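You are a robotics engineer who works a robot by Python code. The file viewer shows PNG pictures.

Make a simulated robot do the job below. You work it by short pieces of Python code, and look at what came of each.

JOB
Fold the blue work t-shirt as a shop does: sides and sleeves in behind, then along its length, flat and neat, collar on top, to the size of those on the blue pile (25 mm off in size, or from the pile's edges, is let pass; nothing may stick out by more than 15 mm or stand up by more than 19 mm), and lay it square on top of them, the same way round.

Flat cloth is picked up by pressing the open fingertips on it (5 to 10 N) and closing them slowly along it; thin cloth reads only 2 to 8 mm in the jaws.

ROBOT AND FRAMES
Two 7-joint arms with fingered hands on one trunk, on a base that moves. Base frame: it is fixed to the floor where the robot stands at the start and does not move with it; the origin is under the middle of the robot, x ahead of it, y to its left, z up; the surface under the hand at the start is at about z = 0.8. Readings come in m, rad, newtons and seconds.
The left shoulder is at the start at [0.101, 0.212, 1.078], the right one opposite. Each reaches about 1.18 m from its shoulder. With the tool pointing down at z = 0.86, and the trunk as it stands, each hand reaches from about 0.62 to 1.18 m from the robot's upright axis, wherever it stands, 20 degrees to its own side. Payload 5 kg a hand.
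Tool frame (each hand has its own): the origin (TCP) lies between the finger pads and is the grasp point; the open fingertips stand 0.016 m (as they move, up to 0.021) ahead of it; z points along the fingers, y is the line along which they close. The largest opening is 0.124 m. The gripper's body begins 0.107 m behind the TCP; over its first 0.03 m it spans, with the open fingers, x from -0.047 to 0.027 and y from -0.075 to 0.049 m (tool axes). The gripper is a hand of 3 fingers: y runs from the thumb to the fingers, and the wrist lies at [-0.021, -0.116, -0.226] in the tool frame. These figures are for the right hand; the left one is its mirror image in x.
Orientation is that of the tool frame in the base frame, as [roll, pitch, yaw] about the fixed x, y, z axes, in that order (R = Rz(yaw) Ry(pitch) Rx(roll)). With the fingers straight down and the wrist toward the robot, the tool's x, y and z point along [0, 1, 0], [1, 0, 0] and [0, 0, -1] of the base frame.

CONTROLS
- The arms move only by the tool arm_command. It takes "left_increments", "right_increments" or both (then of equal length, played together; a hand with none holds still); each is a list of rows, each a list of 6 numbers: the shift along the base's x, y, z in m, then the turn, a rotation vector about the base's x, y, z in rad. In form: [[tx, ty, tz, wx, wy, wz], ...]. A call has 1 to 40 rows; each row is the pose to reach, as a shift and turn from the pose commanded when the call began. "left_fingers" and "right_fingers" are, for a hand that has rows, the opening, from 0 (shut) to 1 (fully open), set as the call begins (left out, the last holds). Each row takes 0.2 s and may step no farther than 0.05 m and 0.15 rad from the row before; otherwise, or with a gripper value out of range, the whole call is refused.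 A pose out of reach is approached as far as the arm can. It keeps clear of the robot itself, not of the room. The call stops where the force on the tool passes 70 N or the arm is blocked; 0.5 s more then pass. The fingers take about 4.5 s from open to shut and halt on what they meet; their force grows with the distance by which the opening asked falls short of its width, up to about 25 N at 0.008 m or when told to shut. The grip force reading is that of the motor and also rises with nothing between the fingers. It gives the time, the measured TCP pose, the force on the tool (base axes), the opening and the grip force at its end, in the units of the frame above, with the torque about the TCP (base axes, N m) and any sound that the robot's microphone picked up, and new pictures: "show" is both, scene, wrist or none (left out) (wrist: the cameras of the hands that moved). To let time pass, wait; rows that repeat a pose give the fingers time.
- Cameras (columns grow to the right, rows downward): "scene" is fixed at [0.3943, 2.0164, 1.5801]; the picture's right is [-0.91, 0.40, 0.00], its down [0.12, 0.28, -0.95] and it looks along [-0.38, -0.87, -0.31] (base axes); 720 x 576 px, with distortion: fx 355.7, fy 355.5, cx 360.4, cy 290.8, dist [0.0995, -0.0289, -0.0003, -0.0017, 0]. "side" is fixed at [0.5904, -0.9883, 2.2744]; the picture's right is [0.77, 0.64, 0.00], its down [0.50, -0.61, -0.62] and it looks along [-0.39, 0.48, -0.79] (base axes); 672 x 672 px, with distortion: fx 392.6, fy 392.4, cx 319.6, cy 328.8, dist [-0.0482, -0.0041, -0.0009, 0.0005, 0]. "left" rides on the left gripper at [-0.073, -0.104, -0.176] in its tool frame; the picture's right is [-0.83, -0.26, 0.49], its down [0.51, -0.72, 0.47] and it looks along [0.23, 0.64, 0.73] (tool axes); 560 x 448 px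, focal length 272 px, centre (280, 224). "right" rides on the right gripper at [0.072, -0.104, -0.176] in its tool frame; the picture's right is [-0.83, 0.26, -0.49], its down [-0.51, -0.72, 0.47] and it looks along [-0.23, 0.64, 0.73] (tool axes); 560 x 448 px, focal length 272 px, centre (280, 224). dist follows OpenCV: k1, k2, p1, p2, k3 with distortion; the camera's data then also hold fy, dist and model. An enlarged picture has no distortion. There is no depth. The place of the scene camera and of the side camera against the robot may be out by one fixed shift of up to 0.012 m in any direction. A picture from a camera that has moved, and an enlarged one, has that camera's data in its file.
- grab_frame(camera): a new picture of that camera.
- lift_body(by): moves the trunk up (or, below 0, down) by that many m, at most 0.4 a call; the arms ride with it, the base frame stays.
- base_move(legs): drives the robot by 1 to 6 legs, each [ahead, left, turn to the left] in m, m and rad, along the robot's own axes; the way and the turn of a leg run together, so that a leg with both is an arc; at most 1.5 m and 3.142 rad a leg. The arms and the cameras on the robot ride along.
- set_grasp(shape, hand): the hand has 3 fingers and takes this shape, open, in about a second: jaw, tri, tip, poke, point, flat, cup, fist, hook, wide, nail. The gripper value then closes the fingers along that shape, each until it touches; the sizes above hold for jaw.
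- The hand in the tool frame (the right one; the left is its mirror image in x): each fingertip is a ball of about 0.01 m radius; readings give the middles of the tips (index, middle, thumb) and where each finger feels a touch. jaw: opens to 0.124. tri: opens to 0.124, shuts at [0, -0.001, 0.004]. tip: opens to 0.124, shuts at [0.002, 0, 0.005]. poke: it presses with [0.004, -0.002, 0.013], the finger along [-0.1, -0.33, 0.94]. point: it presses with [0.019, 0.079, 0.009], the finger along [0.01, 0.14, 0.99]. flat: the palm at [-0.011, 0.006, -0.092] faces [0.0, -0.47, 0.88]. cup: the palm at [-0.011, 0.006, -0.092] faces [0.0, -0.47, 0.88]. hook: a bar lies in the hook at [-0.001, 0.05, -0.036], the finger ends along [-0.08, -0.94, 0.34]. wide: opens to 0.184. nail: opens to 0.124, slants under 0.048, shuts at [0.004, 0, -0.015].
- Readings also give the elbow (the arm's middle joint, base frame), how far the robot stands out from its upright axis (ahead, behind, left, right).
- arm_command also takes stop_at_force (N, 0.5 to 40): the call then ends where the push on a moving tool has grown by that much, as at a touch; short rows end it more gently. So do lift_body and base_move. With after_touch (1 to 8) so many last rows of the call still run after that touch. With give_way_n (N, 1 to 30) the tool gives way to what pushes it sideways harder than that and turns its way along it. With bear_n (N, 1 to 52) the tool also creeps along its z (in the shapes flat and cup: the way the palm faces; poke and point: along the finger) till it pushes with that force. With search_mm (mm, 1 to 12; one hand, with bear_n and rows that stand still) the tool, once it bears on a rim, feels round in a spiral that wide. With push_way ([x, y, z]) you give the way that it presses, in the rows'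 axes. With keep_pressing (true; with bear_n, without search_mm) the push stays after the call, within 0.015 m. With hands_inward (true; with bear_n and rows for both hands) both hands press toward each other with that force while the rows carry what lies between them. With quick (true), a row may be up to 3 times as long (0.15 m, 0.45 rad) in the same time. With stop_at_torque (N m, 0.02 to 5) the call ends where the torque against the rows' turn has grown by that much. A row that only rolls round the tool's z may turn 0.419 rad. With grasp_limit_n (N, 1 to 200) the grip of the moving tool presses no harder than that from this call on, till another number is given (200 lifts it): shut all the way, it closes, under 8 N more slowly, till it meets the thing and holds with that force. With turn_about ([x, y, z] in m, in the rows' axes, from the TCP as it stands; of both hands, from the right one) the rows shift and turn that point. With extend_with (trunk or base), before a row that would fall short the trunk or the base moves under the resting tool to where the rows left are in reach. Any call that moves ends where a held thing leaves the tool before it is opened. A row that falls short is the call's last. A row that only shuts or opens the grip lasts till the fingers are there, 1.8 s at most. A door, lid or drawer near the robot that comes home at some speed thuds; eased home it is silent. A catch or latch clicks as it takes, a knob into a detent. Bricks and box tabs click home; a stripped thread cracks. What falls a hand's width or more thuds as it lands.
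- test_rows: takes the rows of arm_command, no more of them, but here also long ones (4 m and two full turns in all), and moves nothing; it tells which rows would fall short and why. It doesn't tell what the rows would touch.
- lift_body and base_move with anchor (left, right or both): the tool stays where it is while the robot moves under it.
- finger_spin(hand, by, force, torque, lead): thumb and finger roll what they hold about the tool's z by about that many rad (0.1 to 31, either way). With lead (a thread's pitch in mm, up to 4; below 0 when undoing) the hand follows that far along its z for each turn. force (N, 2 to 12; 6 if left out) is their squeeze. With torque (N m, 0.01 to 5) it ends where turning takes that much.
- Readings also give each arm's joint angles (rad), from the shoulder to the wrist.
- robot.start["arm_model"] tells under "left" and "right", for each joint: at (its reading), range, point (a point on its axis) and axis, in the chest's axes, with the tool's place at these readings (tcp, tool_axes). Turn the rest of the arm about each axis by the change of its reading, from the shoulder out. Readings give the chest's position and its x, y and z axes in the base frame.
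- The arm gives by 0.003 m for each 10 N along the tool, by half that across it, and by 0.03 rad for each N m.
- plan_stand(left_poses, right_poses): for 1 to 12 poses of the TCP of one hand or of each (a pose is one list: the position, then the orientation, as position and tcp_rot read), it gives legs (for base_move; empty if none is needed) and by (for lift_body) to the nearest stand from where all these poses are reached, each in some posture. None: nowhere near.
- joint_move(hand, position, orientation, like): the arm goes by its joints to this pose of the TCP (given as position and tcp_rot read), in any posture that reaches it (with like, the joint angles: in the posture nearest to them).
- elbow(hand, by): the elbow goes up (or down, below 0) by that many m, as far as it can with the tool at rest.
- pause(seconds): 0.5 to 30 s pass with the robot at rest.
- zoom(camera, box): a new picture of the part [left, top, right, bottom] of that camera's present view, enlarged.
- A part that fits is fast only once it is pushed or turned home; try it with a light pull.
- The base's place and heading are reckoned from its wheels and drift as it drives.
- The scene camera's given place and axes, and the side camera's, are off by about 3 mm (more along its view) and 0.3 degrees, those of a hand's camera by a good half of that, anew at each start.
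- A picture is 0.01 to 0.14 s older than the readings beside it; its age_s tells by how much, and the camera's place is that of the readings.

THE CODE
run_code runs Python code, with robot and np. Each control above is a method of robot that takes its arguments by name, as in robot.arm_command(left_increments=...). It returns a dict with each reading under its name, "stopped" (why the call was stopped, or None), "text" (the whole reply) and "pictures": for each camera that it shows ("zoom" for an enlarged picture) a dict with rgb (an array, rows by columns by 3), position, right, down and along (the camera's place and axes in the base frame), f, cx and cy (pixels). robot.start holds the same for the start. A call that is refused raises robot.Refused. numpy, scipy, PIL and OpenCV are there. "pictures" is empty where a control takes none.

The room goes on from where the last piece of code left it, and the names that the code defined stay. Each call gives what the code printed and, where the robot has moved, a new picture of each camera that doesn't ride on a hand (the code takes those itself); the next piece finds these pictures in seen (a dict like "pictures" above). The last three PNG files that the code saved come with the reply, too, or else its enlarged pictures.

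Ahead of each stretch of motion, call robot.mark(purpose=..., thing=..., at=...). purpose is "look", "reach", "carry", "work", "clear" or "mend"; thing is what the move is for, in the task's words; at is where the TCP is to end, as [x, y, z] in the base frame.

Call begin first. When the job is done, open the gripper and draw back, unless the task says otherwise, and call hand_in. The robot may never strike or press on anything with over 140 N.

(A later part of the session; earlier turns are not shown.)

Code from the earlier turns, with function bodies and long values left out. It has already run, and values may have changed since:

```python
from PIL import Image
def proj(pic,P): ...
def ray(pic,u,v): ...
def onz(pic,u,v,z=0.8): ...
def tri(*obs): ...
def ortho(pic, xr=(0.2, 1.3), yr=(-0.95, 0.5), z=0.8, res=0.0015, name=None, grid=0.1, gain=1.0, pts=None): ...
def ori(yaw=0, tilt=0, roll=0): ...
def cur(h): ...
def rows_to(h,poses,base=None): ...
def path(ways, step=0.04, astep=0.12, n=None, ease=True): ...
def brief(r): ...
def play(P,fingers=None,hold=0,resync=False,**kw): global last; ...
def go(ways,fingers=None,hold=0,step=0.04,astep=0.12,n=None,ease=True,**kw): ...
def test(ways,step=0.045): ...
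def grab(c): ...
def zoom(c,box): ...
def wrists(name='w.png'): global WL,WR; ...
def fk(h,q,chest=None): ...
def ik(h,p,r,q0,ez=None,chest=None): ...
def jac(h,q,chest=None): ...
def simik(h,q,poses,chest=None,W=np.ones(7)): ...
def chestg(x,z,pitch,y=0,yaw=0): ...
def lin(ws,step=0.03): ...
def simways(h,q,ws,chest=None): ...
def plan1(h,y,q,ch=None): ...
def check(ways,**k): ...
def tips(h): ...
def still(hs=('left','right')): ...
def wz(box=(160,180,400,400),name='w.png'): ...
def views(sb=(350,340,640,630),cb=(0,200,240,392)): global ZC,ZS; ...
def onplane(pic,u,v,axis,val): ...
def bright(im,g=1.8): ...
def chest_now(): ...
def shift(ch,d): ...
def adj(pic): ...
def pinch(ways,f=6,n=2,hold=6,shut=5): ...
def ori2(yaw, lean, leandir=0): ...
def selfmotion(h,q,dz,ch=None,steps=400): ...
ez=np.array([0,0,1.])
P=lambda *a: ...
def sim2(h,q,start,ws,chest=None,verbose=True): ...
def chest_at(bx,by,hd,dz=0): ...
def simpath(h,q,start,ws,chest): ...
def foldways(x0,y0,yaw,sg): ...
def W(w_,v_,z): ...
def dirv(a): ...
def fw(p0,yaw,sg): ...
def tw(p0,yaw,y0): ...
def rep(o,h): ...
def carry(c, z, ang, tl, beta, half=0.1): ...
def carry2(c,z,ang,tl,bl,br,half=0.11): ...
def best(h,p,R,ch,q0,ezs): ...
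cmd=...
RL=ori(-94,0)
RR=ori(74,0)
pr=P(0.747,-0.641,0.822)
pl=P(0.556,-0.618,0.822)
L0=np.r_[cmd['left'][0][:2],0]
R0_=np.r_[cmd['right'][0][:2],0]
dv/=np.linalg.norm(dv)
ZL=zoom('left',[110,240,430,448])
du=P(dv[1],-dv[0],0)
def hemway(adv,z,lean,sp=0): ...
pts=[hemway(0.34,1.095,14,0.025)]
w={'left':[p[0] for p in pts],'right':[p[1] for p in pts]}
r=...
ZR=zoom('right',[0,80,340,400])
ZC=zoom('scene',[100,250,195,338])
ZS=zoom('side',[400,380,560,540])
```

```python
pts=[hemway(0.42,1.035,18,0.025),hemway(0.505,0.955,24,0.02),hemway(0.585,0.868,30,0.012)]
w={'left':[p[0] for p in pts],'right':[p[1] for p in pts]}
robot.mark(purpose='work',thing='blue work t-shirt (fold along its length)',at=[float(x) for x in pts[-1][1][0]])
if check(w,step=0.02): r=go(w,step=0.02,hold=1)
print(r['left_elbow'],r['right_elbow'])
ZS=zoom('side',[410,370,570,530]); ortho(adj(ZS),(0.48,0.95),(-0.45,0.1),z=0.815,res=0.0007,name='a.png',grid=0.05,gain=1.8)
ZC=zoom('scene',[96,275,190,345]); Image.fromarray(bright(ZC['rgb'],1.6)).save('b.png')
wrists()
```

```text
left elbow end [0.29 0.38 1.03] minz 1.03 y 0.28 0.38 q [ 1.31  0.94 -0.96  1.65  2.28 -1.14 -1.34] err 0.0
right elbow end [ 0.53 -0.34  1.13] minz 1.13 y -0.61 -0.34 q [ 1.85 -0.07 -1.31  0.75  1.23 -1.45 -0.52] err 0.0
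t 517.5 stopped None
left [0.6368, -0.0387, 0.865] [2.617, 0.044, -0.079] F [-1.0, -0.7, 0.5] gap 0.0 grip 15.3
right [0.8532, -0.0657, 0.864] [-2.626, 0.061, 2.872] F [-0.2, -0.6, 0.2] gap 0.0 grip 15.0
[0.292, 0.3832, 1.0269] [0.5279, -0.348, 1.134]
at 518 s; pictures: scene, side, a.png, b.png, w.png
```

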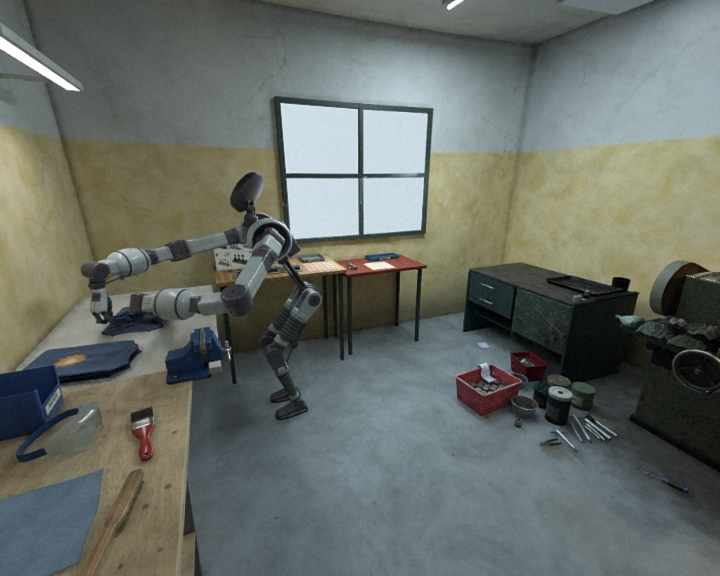

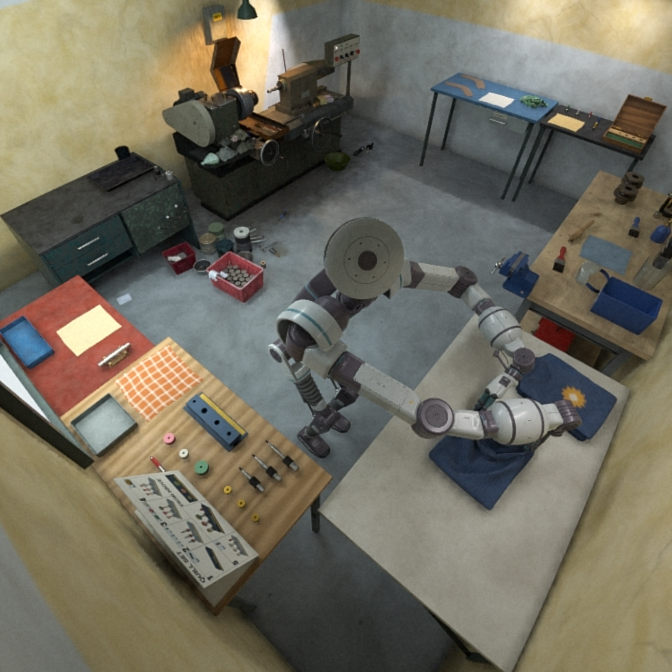

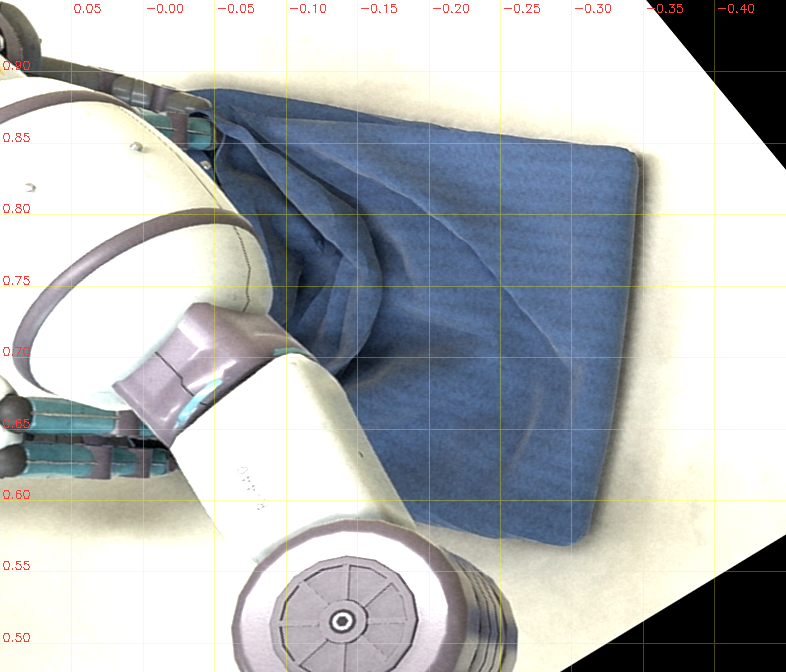

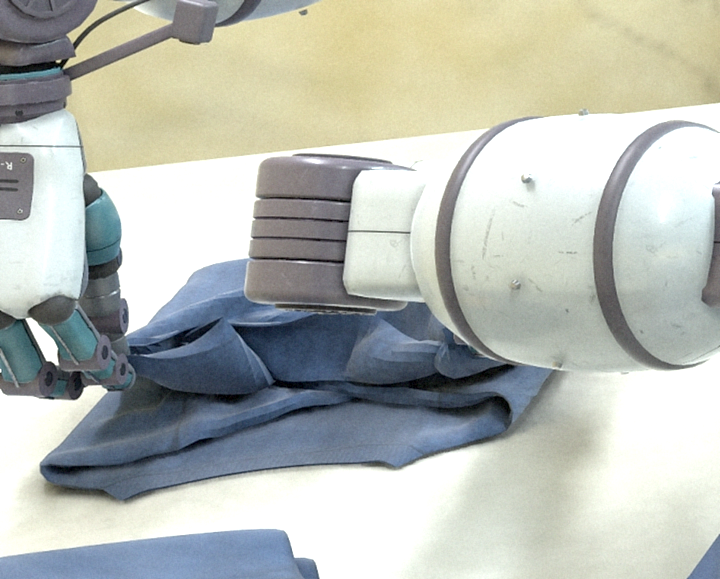

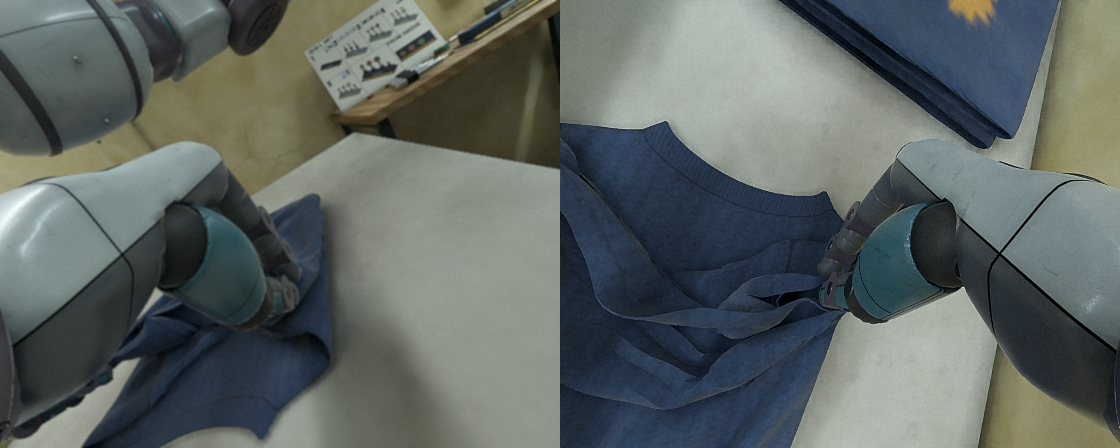

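```python
pts=[hemway(0.595,0.885,30,0.03),hemway(0.612,0.868,30,0.04)]
w={'left':[p[0] for p in pts],'right':[p[1] for p in pts]}
if check(w,step=0.012): r=go(w,step=0.012,hold=1)
ZS=zoom('side',[410,370,570,530]); ortho(adj(ZS),(0.48,0.95),(-0.45,0.1),z=0.815,res=0.0007,name='a.png',grid=0.05,gain=1.8)
ZC=zoom('scene',[96,275,190,345]); Image.fromarray(bright(ZC['rgb'],1.6)).save('b.png')
ZL=zoom('left',[60,170,400,448]); ZR=zoom('right',[0,120,340,448]); Image.fromarray(np.hstack([bright(ZL['rgb'],1.9),bright(ZR['rgb'],1.9)])).save('c.png')
```

```text
left elbow end [0.27 0.4  1.04] minz 1.03 y 0.39 0.4 q [ 1.28  1.02 -0.96  1.69  2.33 -1.14 -1.38] err 0.0
right elbow end [ 0.51 -0.24  1.16] minz 1.14 y -0.34 -0.24 q [ 1.92 -0.29 -1.36  0.29  1.33 -1.37 -0.75] err 0.0
t 519.9 stopped None
left [0.6137, -0.008, 0.8651] [2.617, 0.044, -0.079] F [-0.8, -0.8, 0.3] gap 0.0 grip 14.5
right [0.8847, -0.044, 0.8641] [-2.626, 0.061, 2.872] F [-0.5, -0.5, 0.1] gap 0.0 grip 14.9
at 520 s; pictures: scene, side, a.png, b.png, c.png
```

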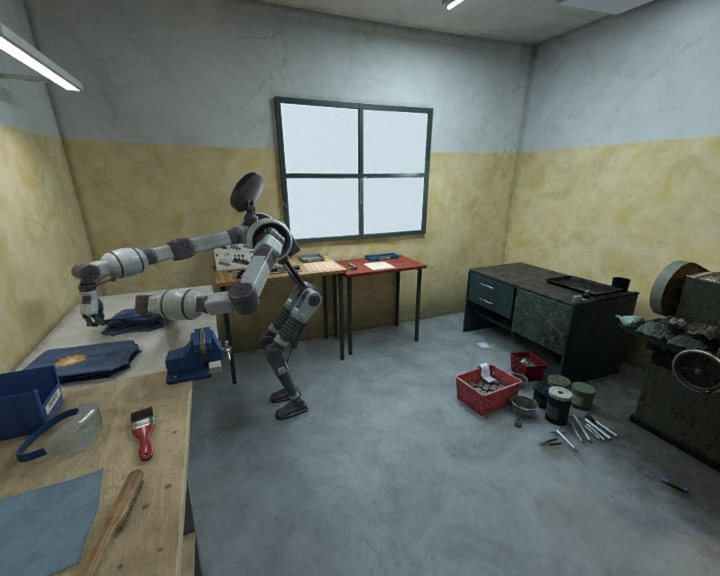

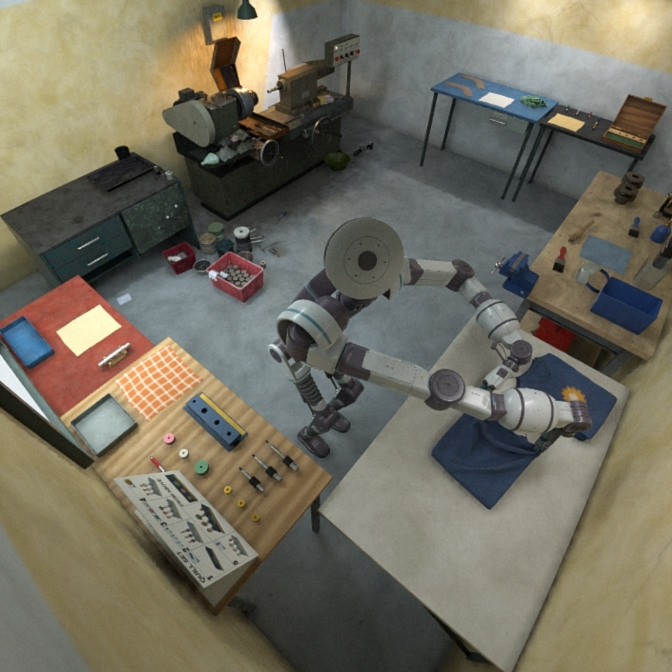

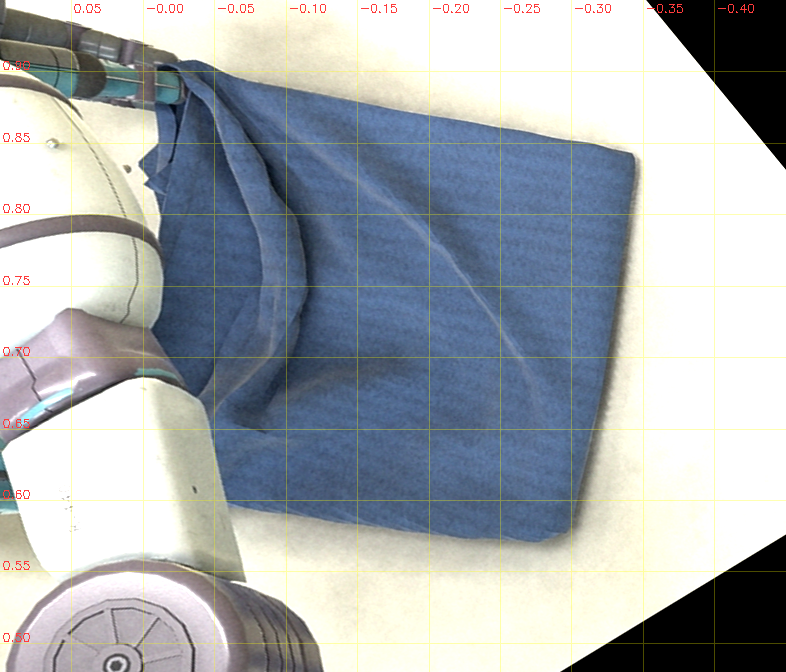

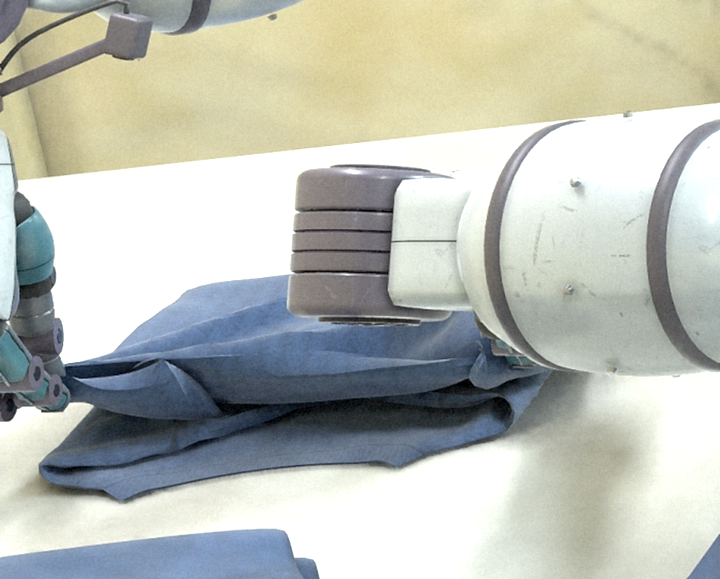

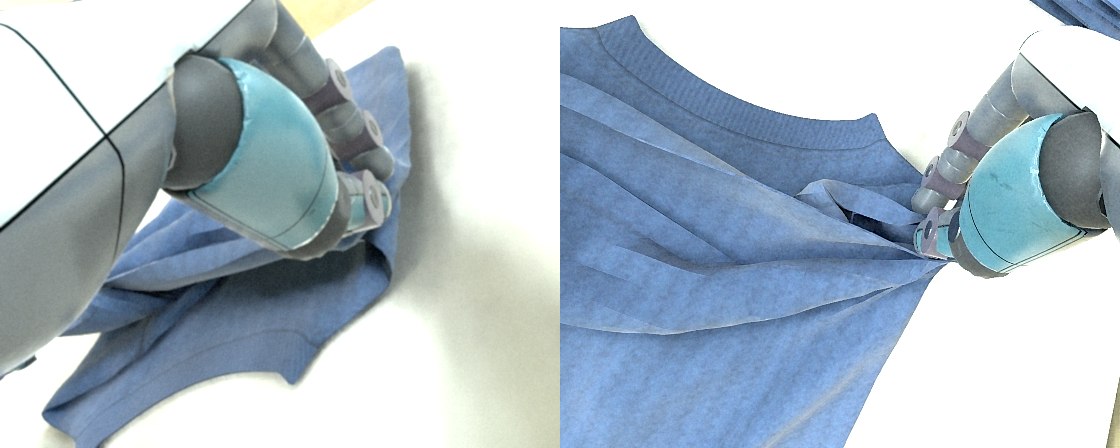

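```python
pts=[hemway(0.608,0.856,30,0.003)]
w={'left':[p[0] for p in pts],'right':[p[1] for p in pts]}
r=go(w,step=0.01)
robot.mark(purpose='clear',thing='blue work t-shirt',at=[0.86,0.03,0.93])
pts=[hemway(0.616,0.86,28,0.003)]
r=go({'left':[p[0] for p in pts],'right':[p[1] for p in pts]},n=6,fingers=0.22,hold=1)
pts=[hemway(0.665,0.858,18,0.003),hemway(0.68,0.93,10,0.003)]
w={'left':[p[0] for p in pts],'right':[p[1] for p in pts]}
if check(w,step=0.018): r=go(w,step=0.018)
ZS=zoom('side',[410,370,570,530]); ortho(adj(ZS),(0.48,0.95),(-0.45,0.1),z=0.815,res=0.0007,name='a.png',grid=0.05,gain=1.8)
ZC=zoom('scene',[96,285,180,345]); Image.fromarray(bright(ZC['rgb'],1.6)).save('b.png')
wrists()
```

```text
t 521.8 stopped None
left [0.6499, -0.0174, 0.8527] [2.619, 0.045, -0.08] F [-1.3, -0.5, 0.4] gap 0.0 grip 15.1
right [0.8473, -0.0414, 0.8522] [-2.626, 0.056, 2.873] F [-0.1, -0.7, 0.5] gap 0.0 grip 14.6
t 523.4 stopped None
left [0.6509, -0.0098, 0.8572] [2.654, 0.04, -0.077] F [-0.9, -0.4, 0.6] gap 0.0281 grip 0.0
right [0.8488, -0.0342, 0.8562] [-2.656, 0.052, 2.872] F [-0.3, -0.7, 0.1] gap 0.0284 grip 0.0
left elbow end [0.3  0.41 1.1 ] minz 1.03 y 0.39 0.41 q [ 1.54  1.03 -1.03  1.67  2.06 -1.31 -1.15] err 0.0
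right elbow end [ 0.53 -0.35  1.15] minz 1.13 y -0.35 -0.31 q [ 1.9  -0.06 -1.3   0.8   1.45 -1.22 -0.5 ] err 0.0
t 525.8 stopped None
left [0.6609, 0.0542, 0.9272] [2.965, 0.01, -0.068] F [-0.7, 0.0, 0.0] gap 0.0281 grip 0.0
right [0.8591, 0.0292, 0.9268] [-2.969, 0.021, 2.86] F [-0.2, -0.4, 0.5] gap 0.0284 grip 0.1
at 526 s; pictures: scene, side, a.png, b.png, w.png
```

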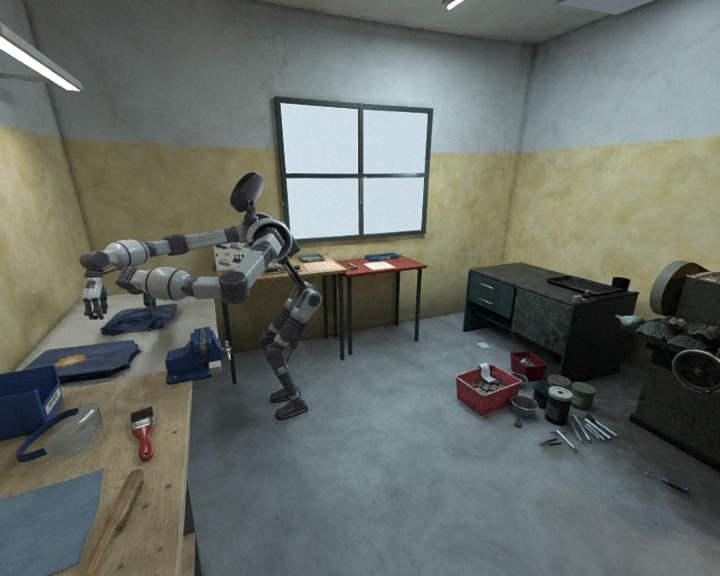

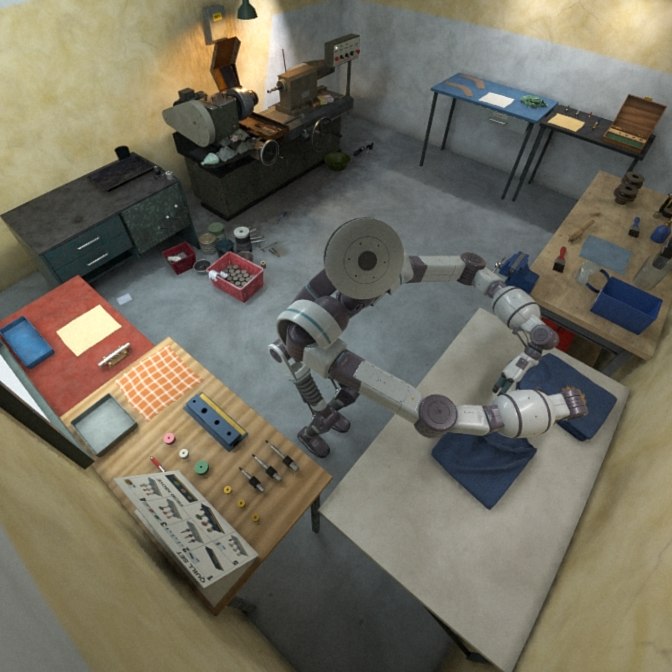

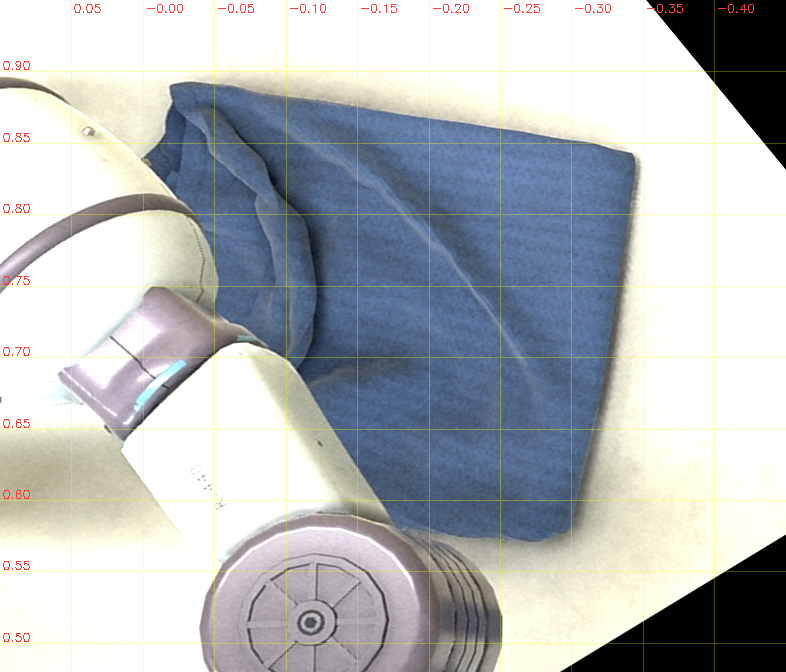

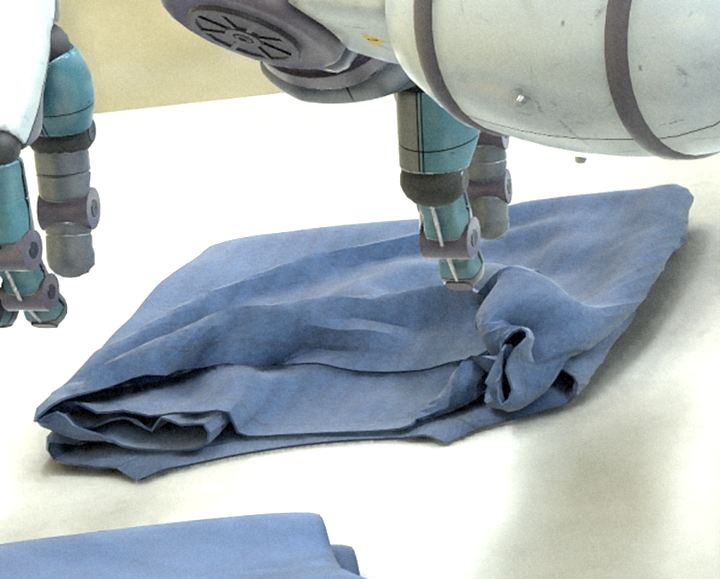

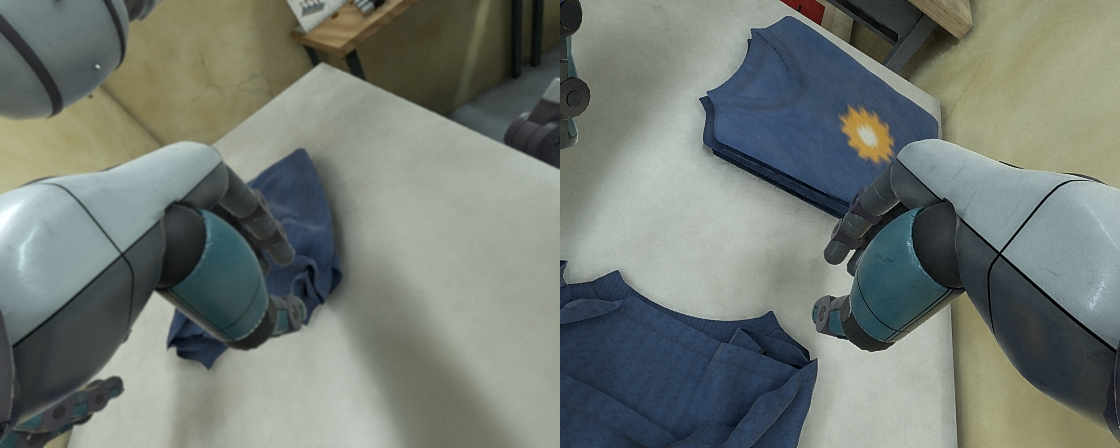

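```python
robot.mark(purpose='mend',thing='blue work t-shirt (hem)',at=[0.72,-0.27,0.90])
w={'right':[((0.81,-0.12,0.95),ori(60,0)),((0.72,-0.275,0.905),ori(45,0))]}
check(w,step=0.035); r=go(w,step=0.035,fingers=0.8); print(r['right_elbow'])
ZS=zoom('side',[440,385,550,495]); Image.fromarray(bright(ZS['rgb'],1.8)).save('a.png')
ZC=zoom('scene',[128,295,178,338]); Image.fromarray(bright(ZC['rgb'],1.7)).save('b.png')
ZL=zoom('left',[230,200,380,350]); ZR=zoom('right',[0,0,300,240]); Image.fromarray(np.hstack([bright(ZL['rgb'],2.2),bright(ZR['rgb'],1.9)])).save('c.png')
```

```text
right elbow end [ 0.4  -0.74  1.14] minz 1.14 y -0.74 -0.37 q [ 1.83  0.82 -1.46  1.88  1.2  -0.94  0.33] err 0.0
t 529.1 stopped None
left [0.6611, 0.0542, 0.9269] [2.965, 0.012, -0.068] F [-0.6, 0.0, 0.3] gap 0.0281 grip 0.0
right [0.7192, -0.2759, 0.9015] [-3.14, -0.004, 2.356] F [0.1, -0.1, 0.4] gap 0.0986 grip 0.0
[0.403, -0.7378, 1.1391]
at 529 s; pictures: scene, side, a.png, b.png, c.png
```

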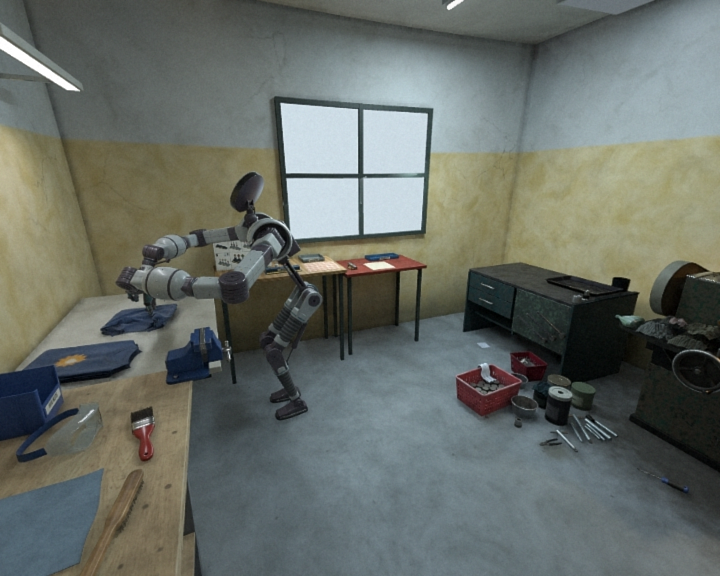

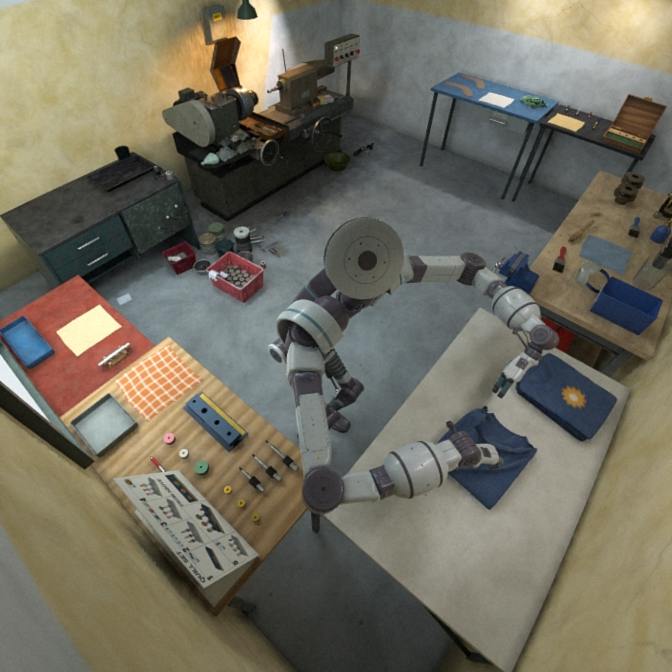

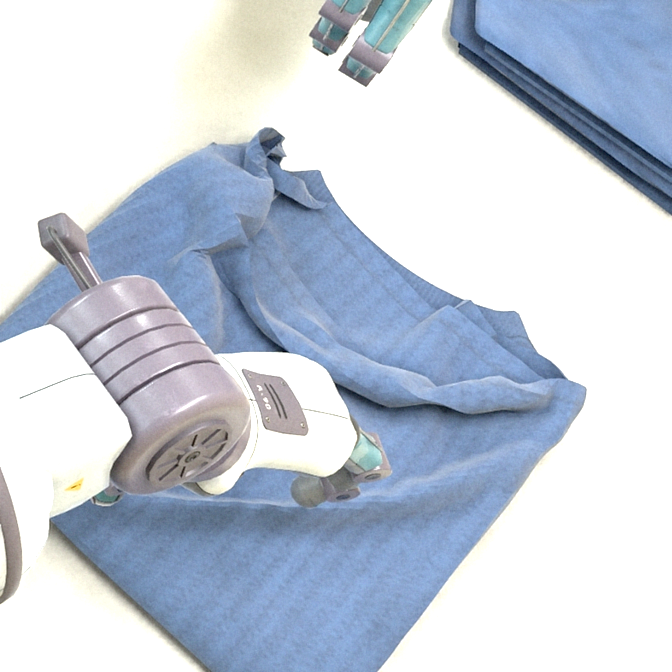

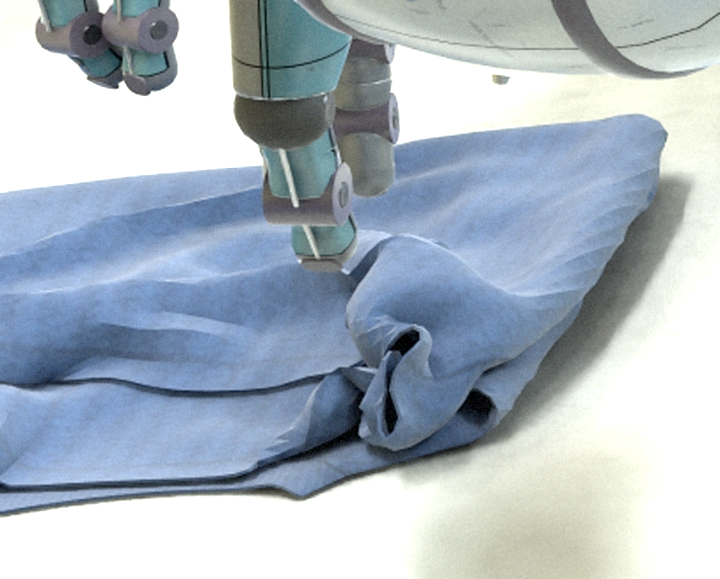

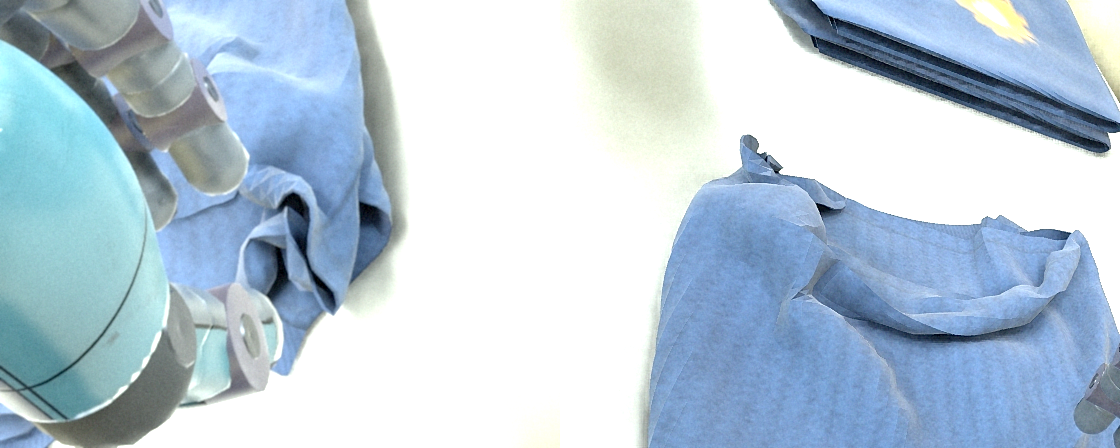

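```python
S=adj(ZS); C=adj(ZC)
print('bunch top',tri((S,268,130),(C,405,328),(ZR,187,137)))
print('puff corner',tri((S,270,180),(C,350,315),(ZR,222,185)))
print('puff tip',tri((S,246,244),(C,345,268),(ZR,262,228)))
print('flap corner',tri((S,468,300),(ZR,438,216)))
ortho(S,(0.58,0.92),(-0.22,0.07),z=0.838,res=0.0005,name='a.png',grid=0.02,gain=2.0);
ortho(ZR,(0.58,0.92),(-0.22,0.07),z=0.838,res=0.0005,name='b.png',grid=0.02,gain=2.2);
```

```text
bunch top (array([ 0.649 , -0.0036,  0.8522]), array([0.001 , 0.0004, 0.0011]))
puff corner (array([ 0.6657, -0.034 ,  0.8486]), array([0.0008, 0.0048, 0.0056]))
puff tip (array([ 0.673 , -0.0821,  0.854 ]), array([0.0075, 0.0024, 0.0081]))
flap corner (array([ 0.8059, -0.0256,  0.8357]), array([0.0024, 0.0024]))
at 529 s; pictures: a.png, b.png
```

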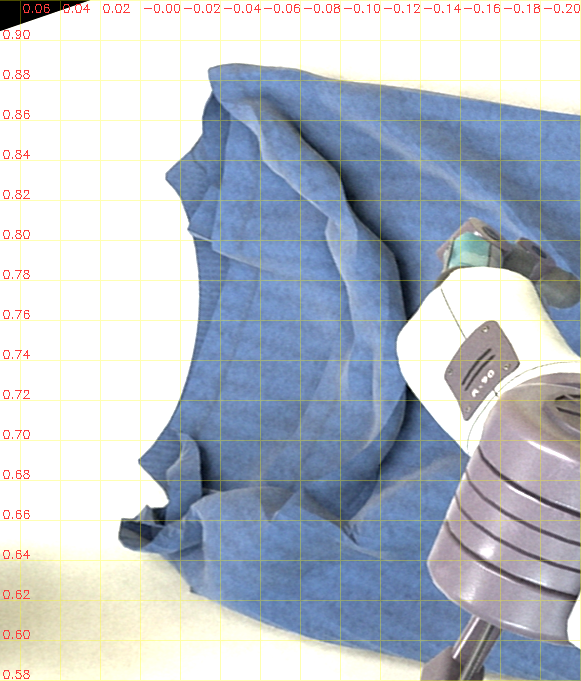

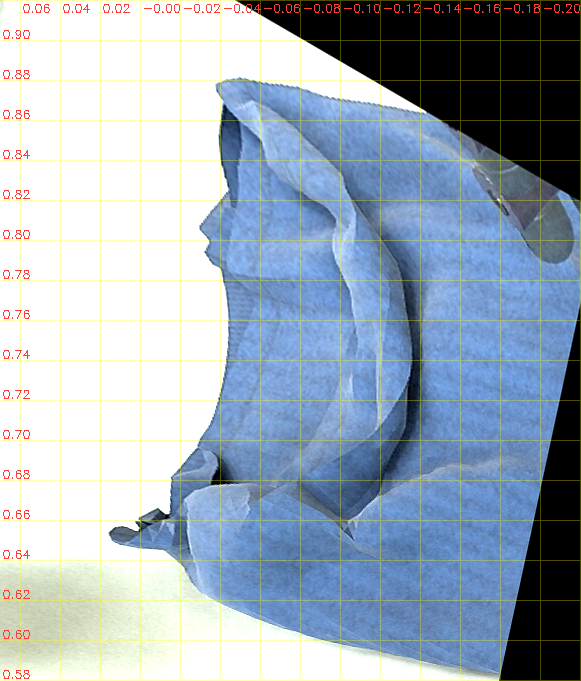

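```python
robot.mark(purpose='mend',thing='blue work t-shirt (hem)',at=[0.768,-0.042,0.826])
RS=ori(0,0); RB=ori(20,0)
w={'left':[((0.72,-0.03,0.94),ori(-45,3)),((0.757,-0.11,0.89),RS),((0.757,-0.111,0.85),RS)],
   'right':[((0.715,-0.28,0.88),ori(35,0)),((0.71,-0.283,0.85),RB),((0.71,-0.283,0.828),RB)]}
check(w,step=0.03); r=go(w,step=0.03,fingers={'left':0.43})
r=play(still(['right']),hold=5,bear_n=10,keep_pressing=True,resync=True)
r=go({'left':[((0.757,-0.111,0.831),RS)]},n=3)
cmd['left']=cur('left')
r=play(still(['left']),hold=3,bear_n=2,resync=True); p=cmd['left'][0]
r=go({'left':[(p+dv*0.068,RS)]},n=12,bear_n=2,resync=True)
r=go({'left':[(cmd['left'][0]+ez*0.03,RS),((0.70,0.03,0.93),ori(-10,0))]},step=0.03,fingers=0.47)
ZS=zoom('side',[440,385,550,495]); Image.fromarray(bright(ZS['rgb'],1.8)).save('a.png')
ZC=zoom('scene',[98,290,178,345]); Image.fromarray(bright(ZC['rgb'],1.7)).save('b.png')
wrists()
```

```text
left elbow end [0.41 0.29 1.05] minz 1.05 y 0.29 0.41 q [ 1.6   0.69 -1.28  1.86  0.64 -1.36  1.14] err 0.0
right elbow end [ 0.4  -0.73  1.09] minz 1.09 y -0.74 -0.73 q [ 1.69  0.8  -1.47  1.95  0.76 -1.08  0.94] err 0.0
t 533.3 stopped None
left [0.7568, -0.1119, 0.8466] [3.14, 0.003, 1.576] F [-0.3, 0.2, 0.3] gap 0.0522 grip 0.1
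right [0.7095, -0.2844, 0.8245] [3.139, -0.007, 1.918] F [-0.4, -0.2, 1.2] gap 0.0986 grip 0.0
t 535.3 stopped None
left [0.756, -0.1123, 0.8472] [3.14, 0.003, 1.574] F [-0.4, 0.2, 0.2] gap 0.0522 grip 0.0
right [0.7095, -0.2837, 0.8187] [3.126, -0.005, 1.919] F [-1.7, -1.1, 8.5] gap 0.099 grip 0.1
t 537.5 stopped None
left [0.7572, -0.1114, 0.8281] [3.138, 0.005, 1.574] F [-0.7, 0.2, 0.7] gap 0.0522 grip 0.1
right [0.7107, -0.2831, 0.8182] [3.122, -0.007, 1.918] F [1.8, -0.1, 9.3] gap 0.095 grip 0.7
t 538.7 stopped None
left [0.7573, -0.1108, 0.8266] [3.138, 0.003, 1.574] F [-0.6, 0.1, 0.9] gap 0.0544 grip 0.2
right [0.7107, -0.2831, 0.8181] [3.123, -0.005, 1.92] F [1.9, -0.3, 9.3] gap 0.095 grip 0.0
t 542.1 stopped None
left [0.7677, -0.0443, 0.8209] [-3.14, -0.007, 1.574] F [-0.5, -0.5, 0.7] gap 0.0522 grip 0.0
right [0.711, -0.2832, 0.818] [3.123, -0.005, 1.92] F [0.9, 0.2, 9.7] gap 0.095 grip 0.5
t 544.6 stopped None
left [0.7001, 0.0304, 0.9299] [-3.141, 0.005, 1.388] F [-0.1, 0.1, 0.1] gap 0.0565 grip 0.1
right [0.7111, -0.2831, 0.8181] [3.122, -0.007, 1.92] F [0.9, -0.4, 9.2] gap 0.095 grip 0.3
at 545 s; pictures: scene, side, a.png, b.png, w.png
```

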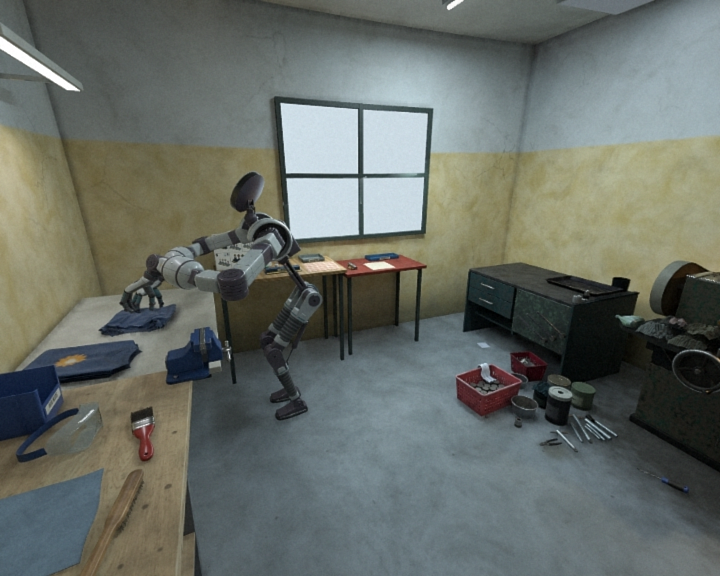

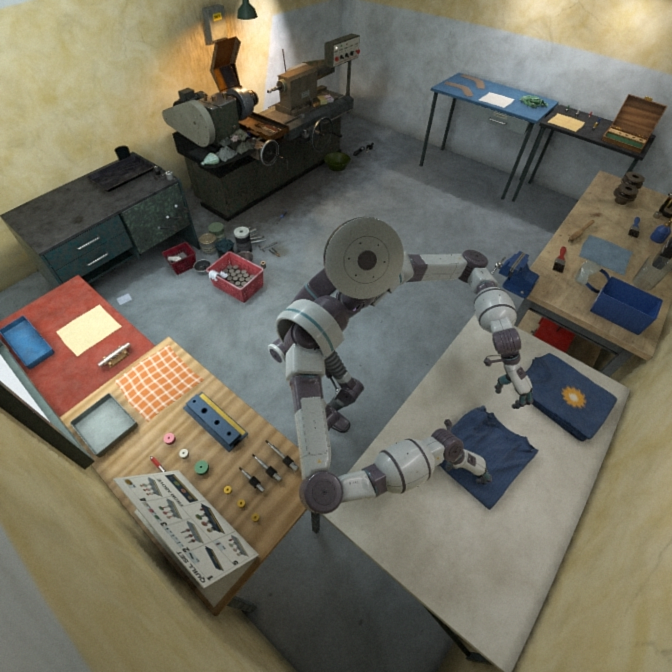

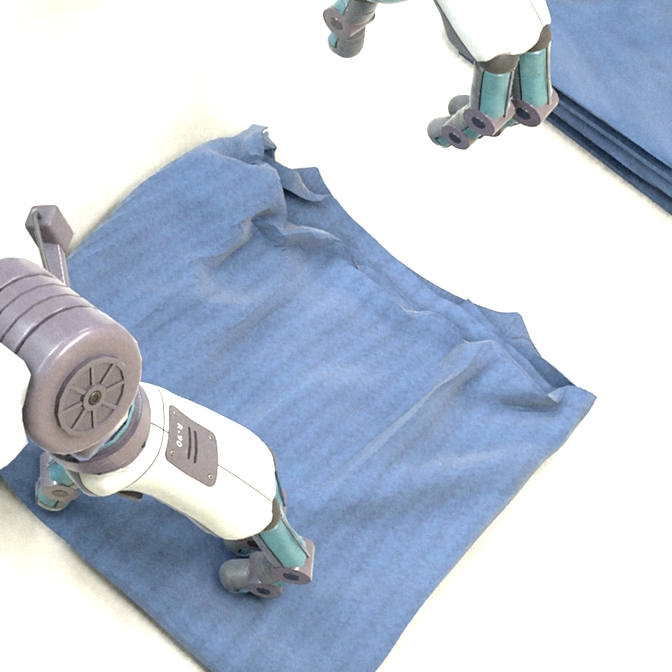

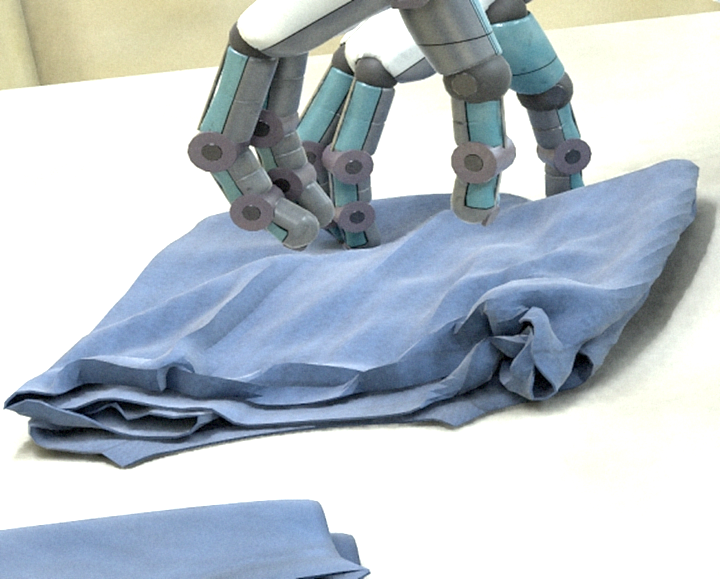

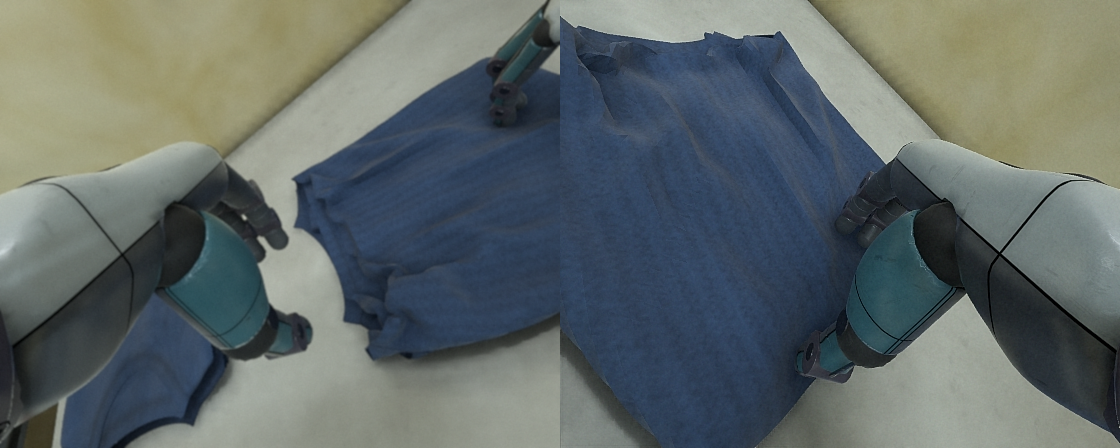

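```python
ZS=zoom('side',[462,397,502,437]); Image.fromarray(bright(ZS['rgb'],1.9)).save('a.png')
ZC=zoom('scene',[143,308,173,334]); Image.fromarray(bright(ZC['rgb'],1.8)).save('b.png')
ZL=zoom('left',[330,250,470,375]); Image.fromarray(bright(ZL['rgb'],2.3)).save('c.png')
```

```text
at 545 s; pictures: a.png, b.png, c.png
```

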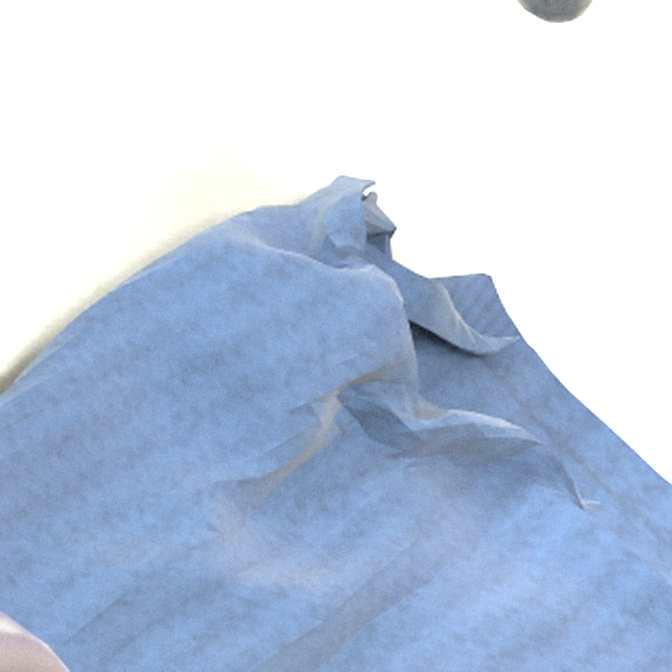

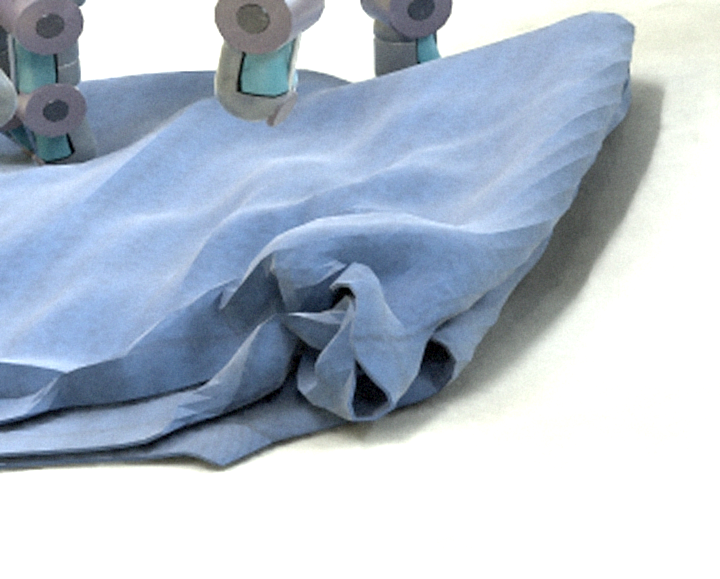

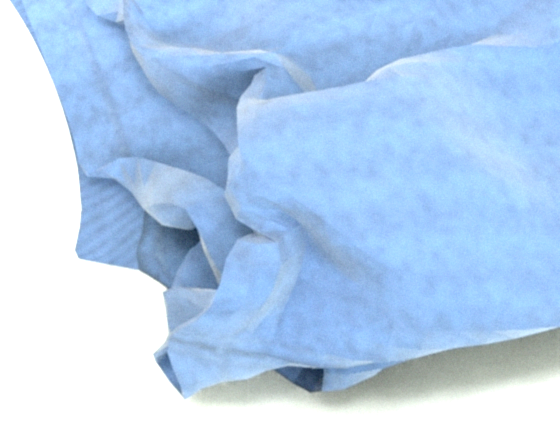

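```python
robot.mark(purpose='mend',thing='blue work t-shirt (near hem corner)',at=[0.634,-0.016,0.822])
RS=ori(-8,0)
r=go({'left':[((0.67,-0.012,0.895),RS),((0.662,-0.018,0.872),RS)]},step=0.02,fingers=0.12,hold=2)
r=go({'left':[((0.648,-0.017,0.852),RS),((0.634,-0.016,0.827),RS)]},step=0.007)
cmd['left']=cur('left')
r=play(still(['left']),hold=6,bear_n=10,resync=True)
r=go({'left':[(cmd['left'][0]+ez*0.035,RS),((0.68,0.04,0.93),RS)]},step=0.03,fingers=0.18)
ZS=zoom('side',[440,385,550,495]); Image.fromarray(bright(ZS['rgb'],1.8)).save('a.png')
ZC=zoom('scene',[128,298,178,338]); Image.fromarray(bright(ZC['rgb'],1.7)).save('b.png')
ZL=zoom('left',[290,200,470,375]); Image.fromarray(bright(ZL['rgb'],2.2)).save('c.png')
```

```text
t 546.6 stopped None
left [0.6622, -0.0179, 0.8721] [3.138, 0.005, 1.424] F [-0.2, 0.2, 0.1] gap 0.0158 grip 0.1
right [0.7111, -0.2832, 0.818] [3.123, -0.005, 1.92] F [0.8, 0.0, 9.5] gap 0.095 grip 0.5
t 549.5 stopped None
left [0.6343, -0.0158, 0.8265] [3.138, 0.005, 1.424] F [0.0, 0.1, 0.5] gap 0.0162 grip 0.0
right [0.7111, -0.2832, 0.818] [3.122, -0.007, 1.92] F [0.8, -0.2, 9.6] gap 0.095 grip 1.1
t 551.3 stopped None
left [0.6351, -0.0165, 0.8178] [3.129, 0.007, 1.424] F [0.4, 0.8, 9.9] gap 0.0148 grip 0.1
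right [0.7104, -0.2832, 0.818] [3.121, -0.005, 1.92] F [2.0, -0.3, 9.5] gap 0.095 grip 0.7
t 553.3 stopped None
left [0.6795, 0.04, 0.9252] [-3.127, 0.0, 1.433] F [-0.2, 0.3, 0.0] gap 0.0234 grip 0.0
right [0.7109, -0.2832, 0.8179] [3.122, -0.005, 1.92] F [0.7, 0.4, 10.1] gap 0.0947 grip 0.6
at 553 s; pictures: scene, side, a.png, b.png, c.png
```

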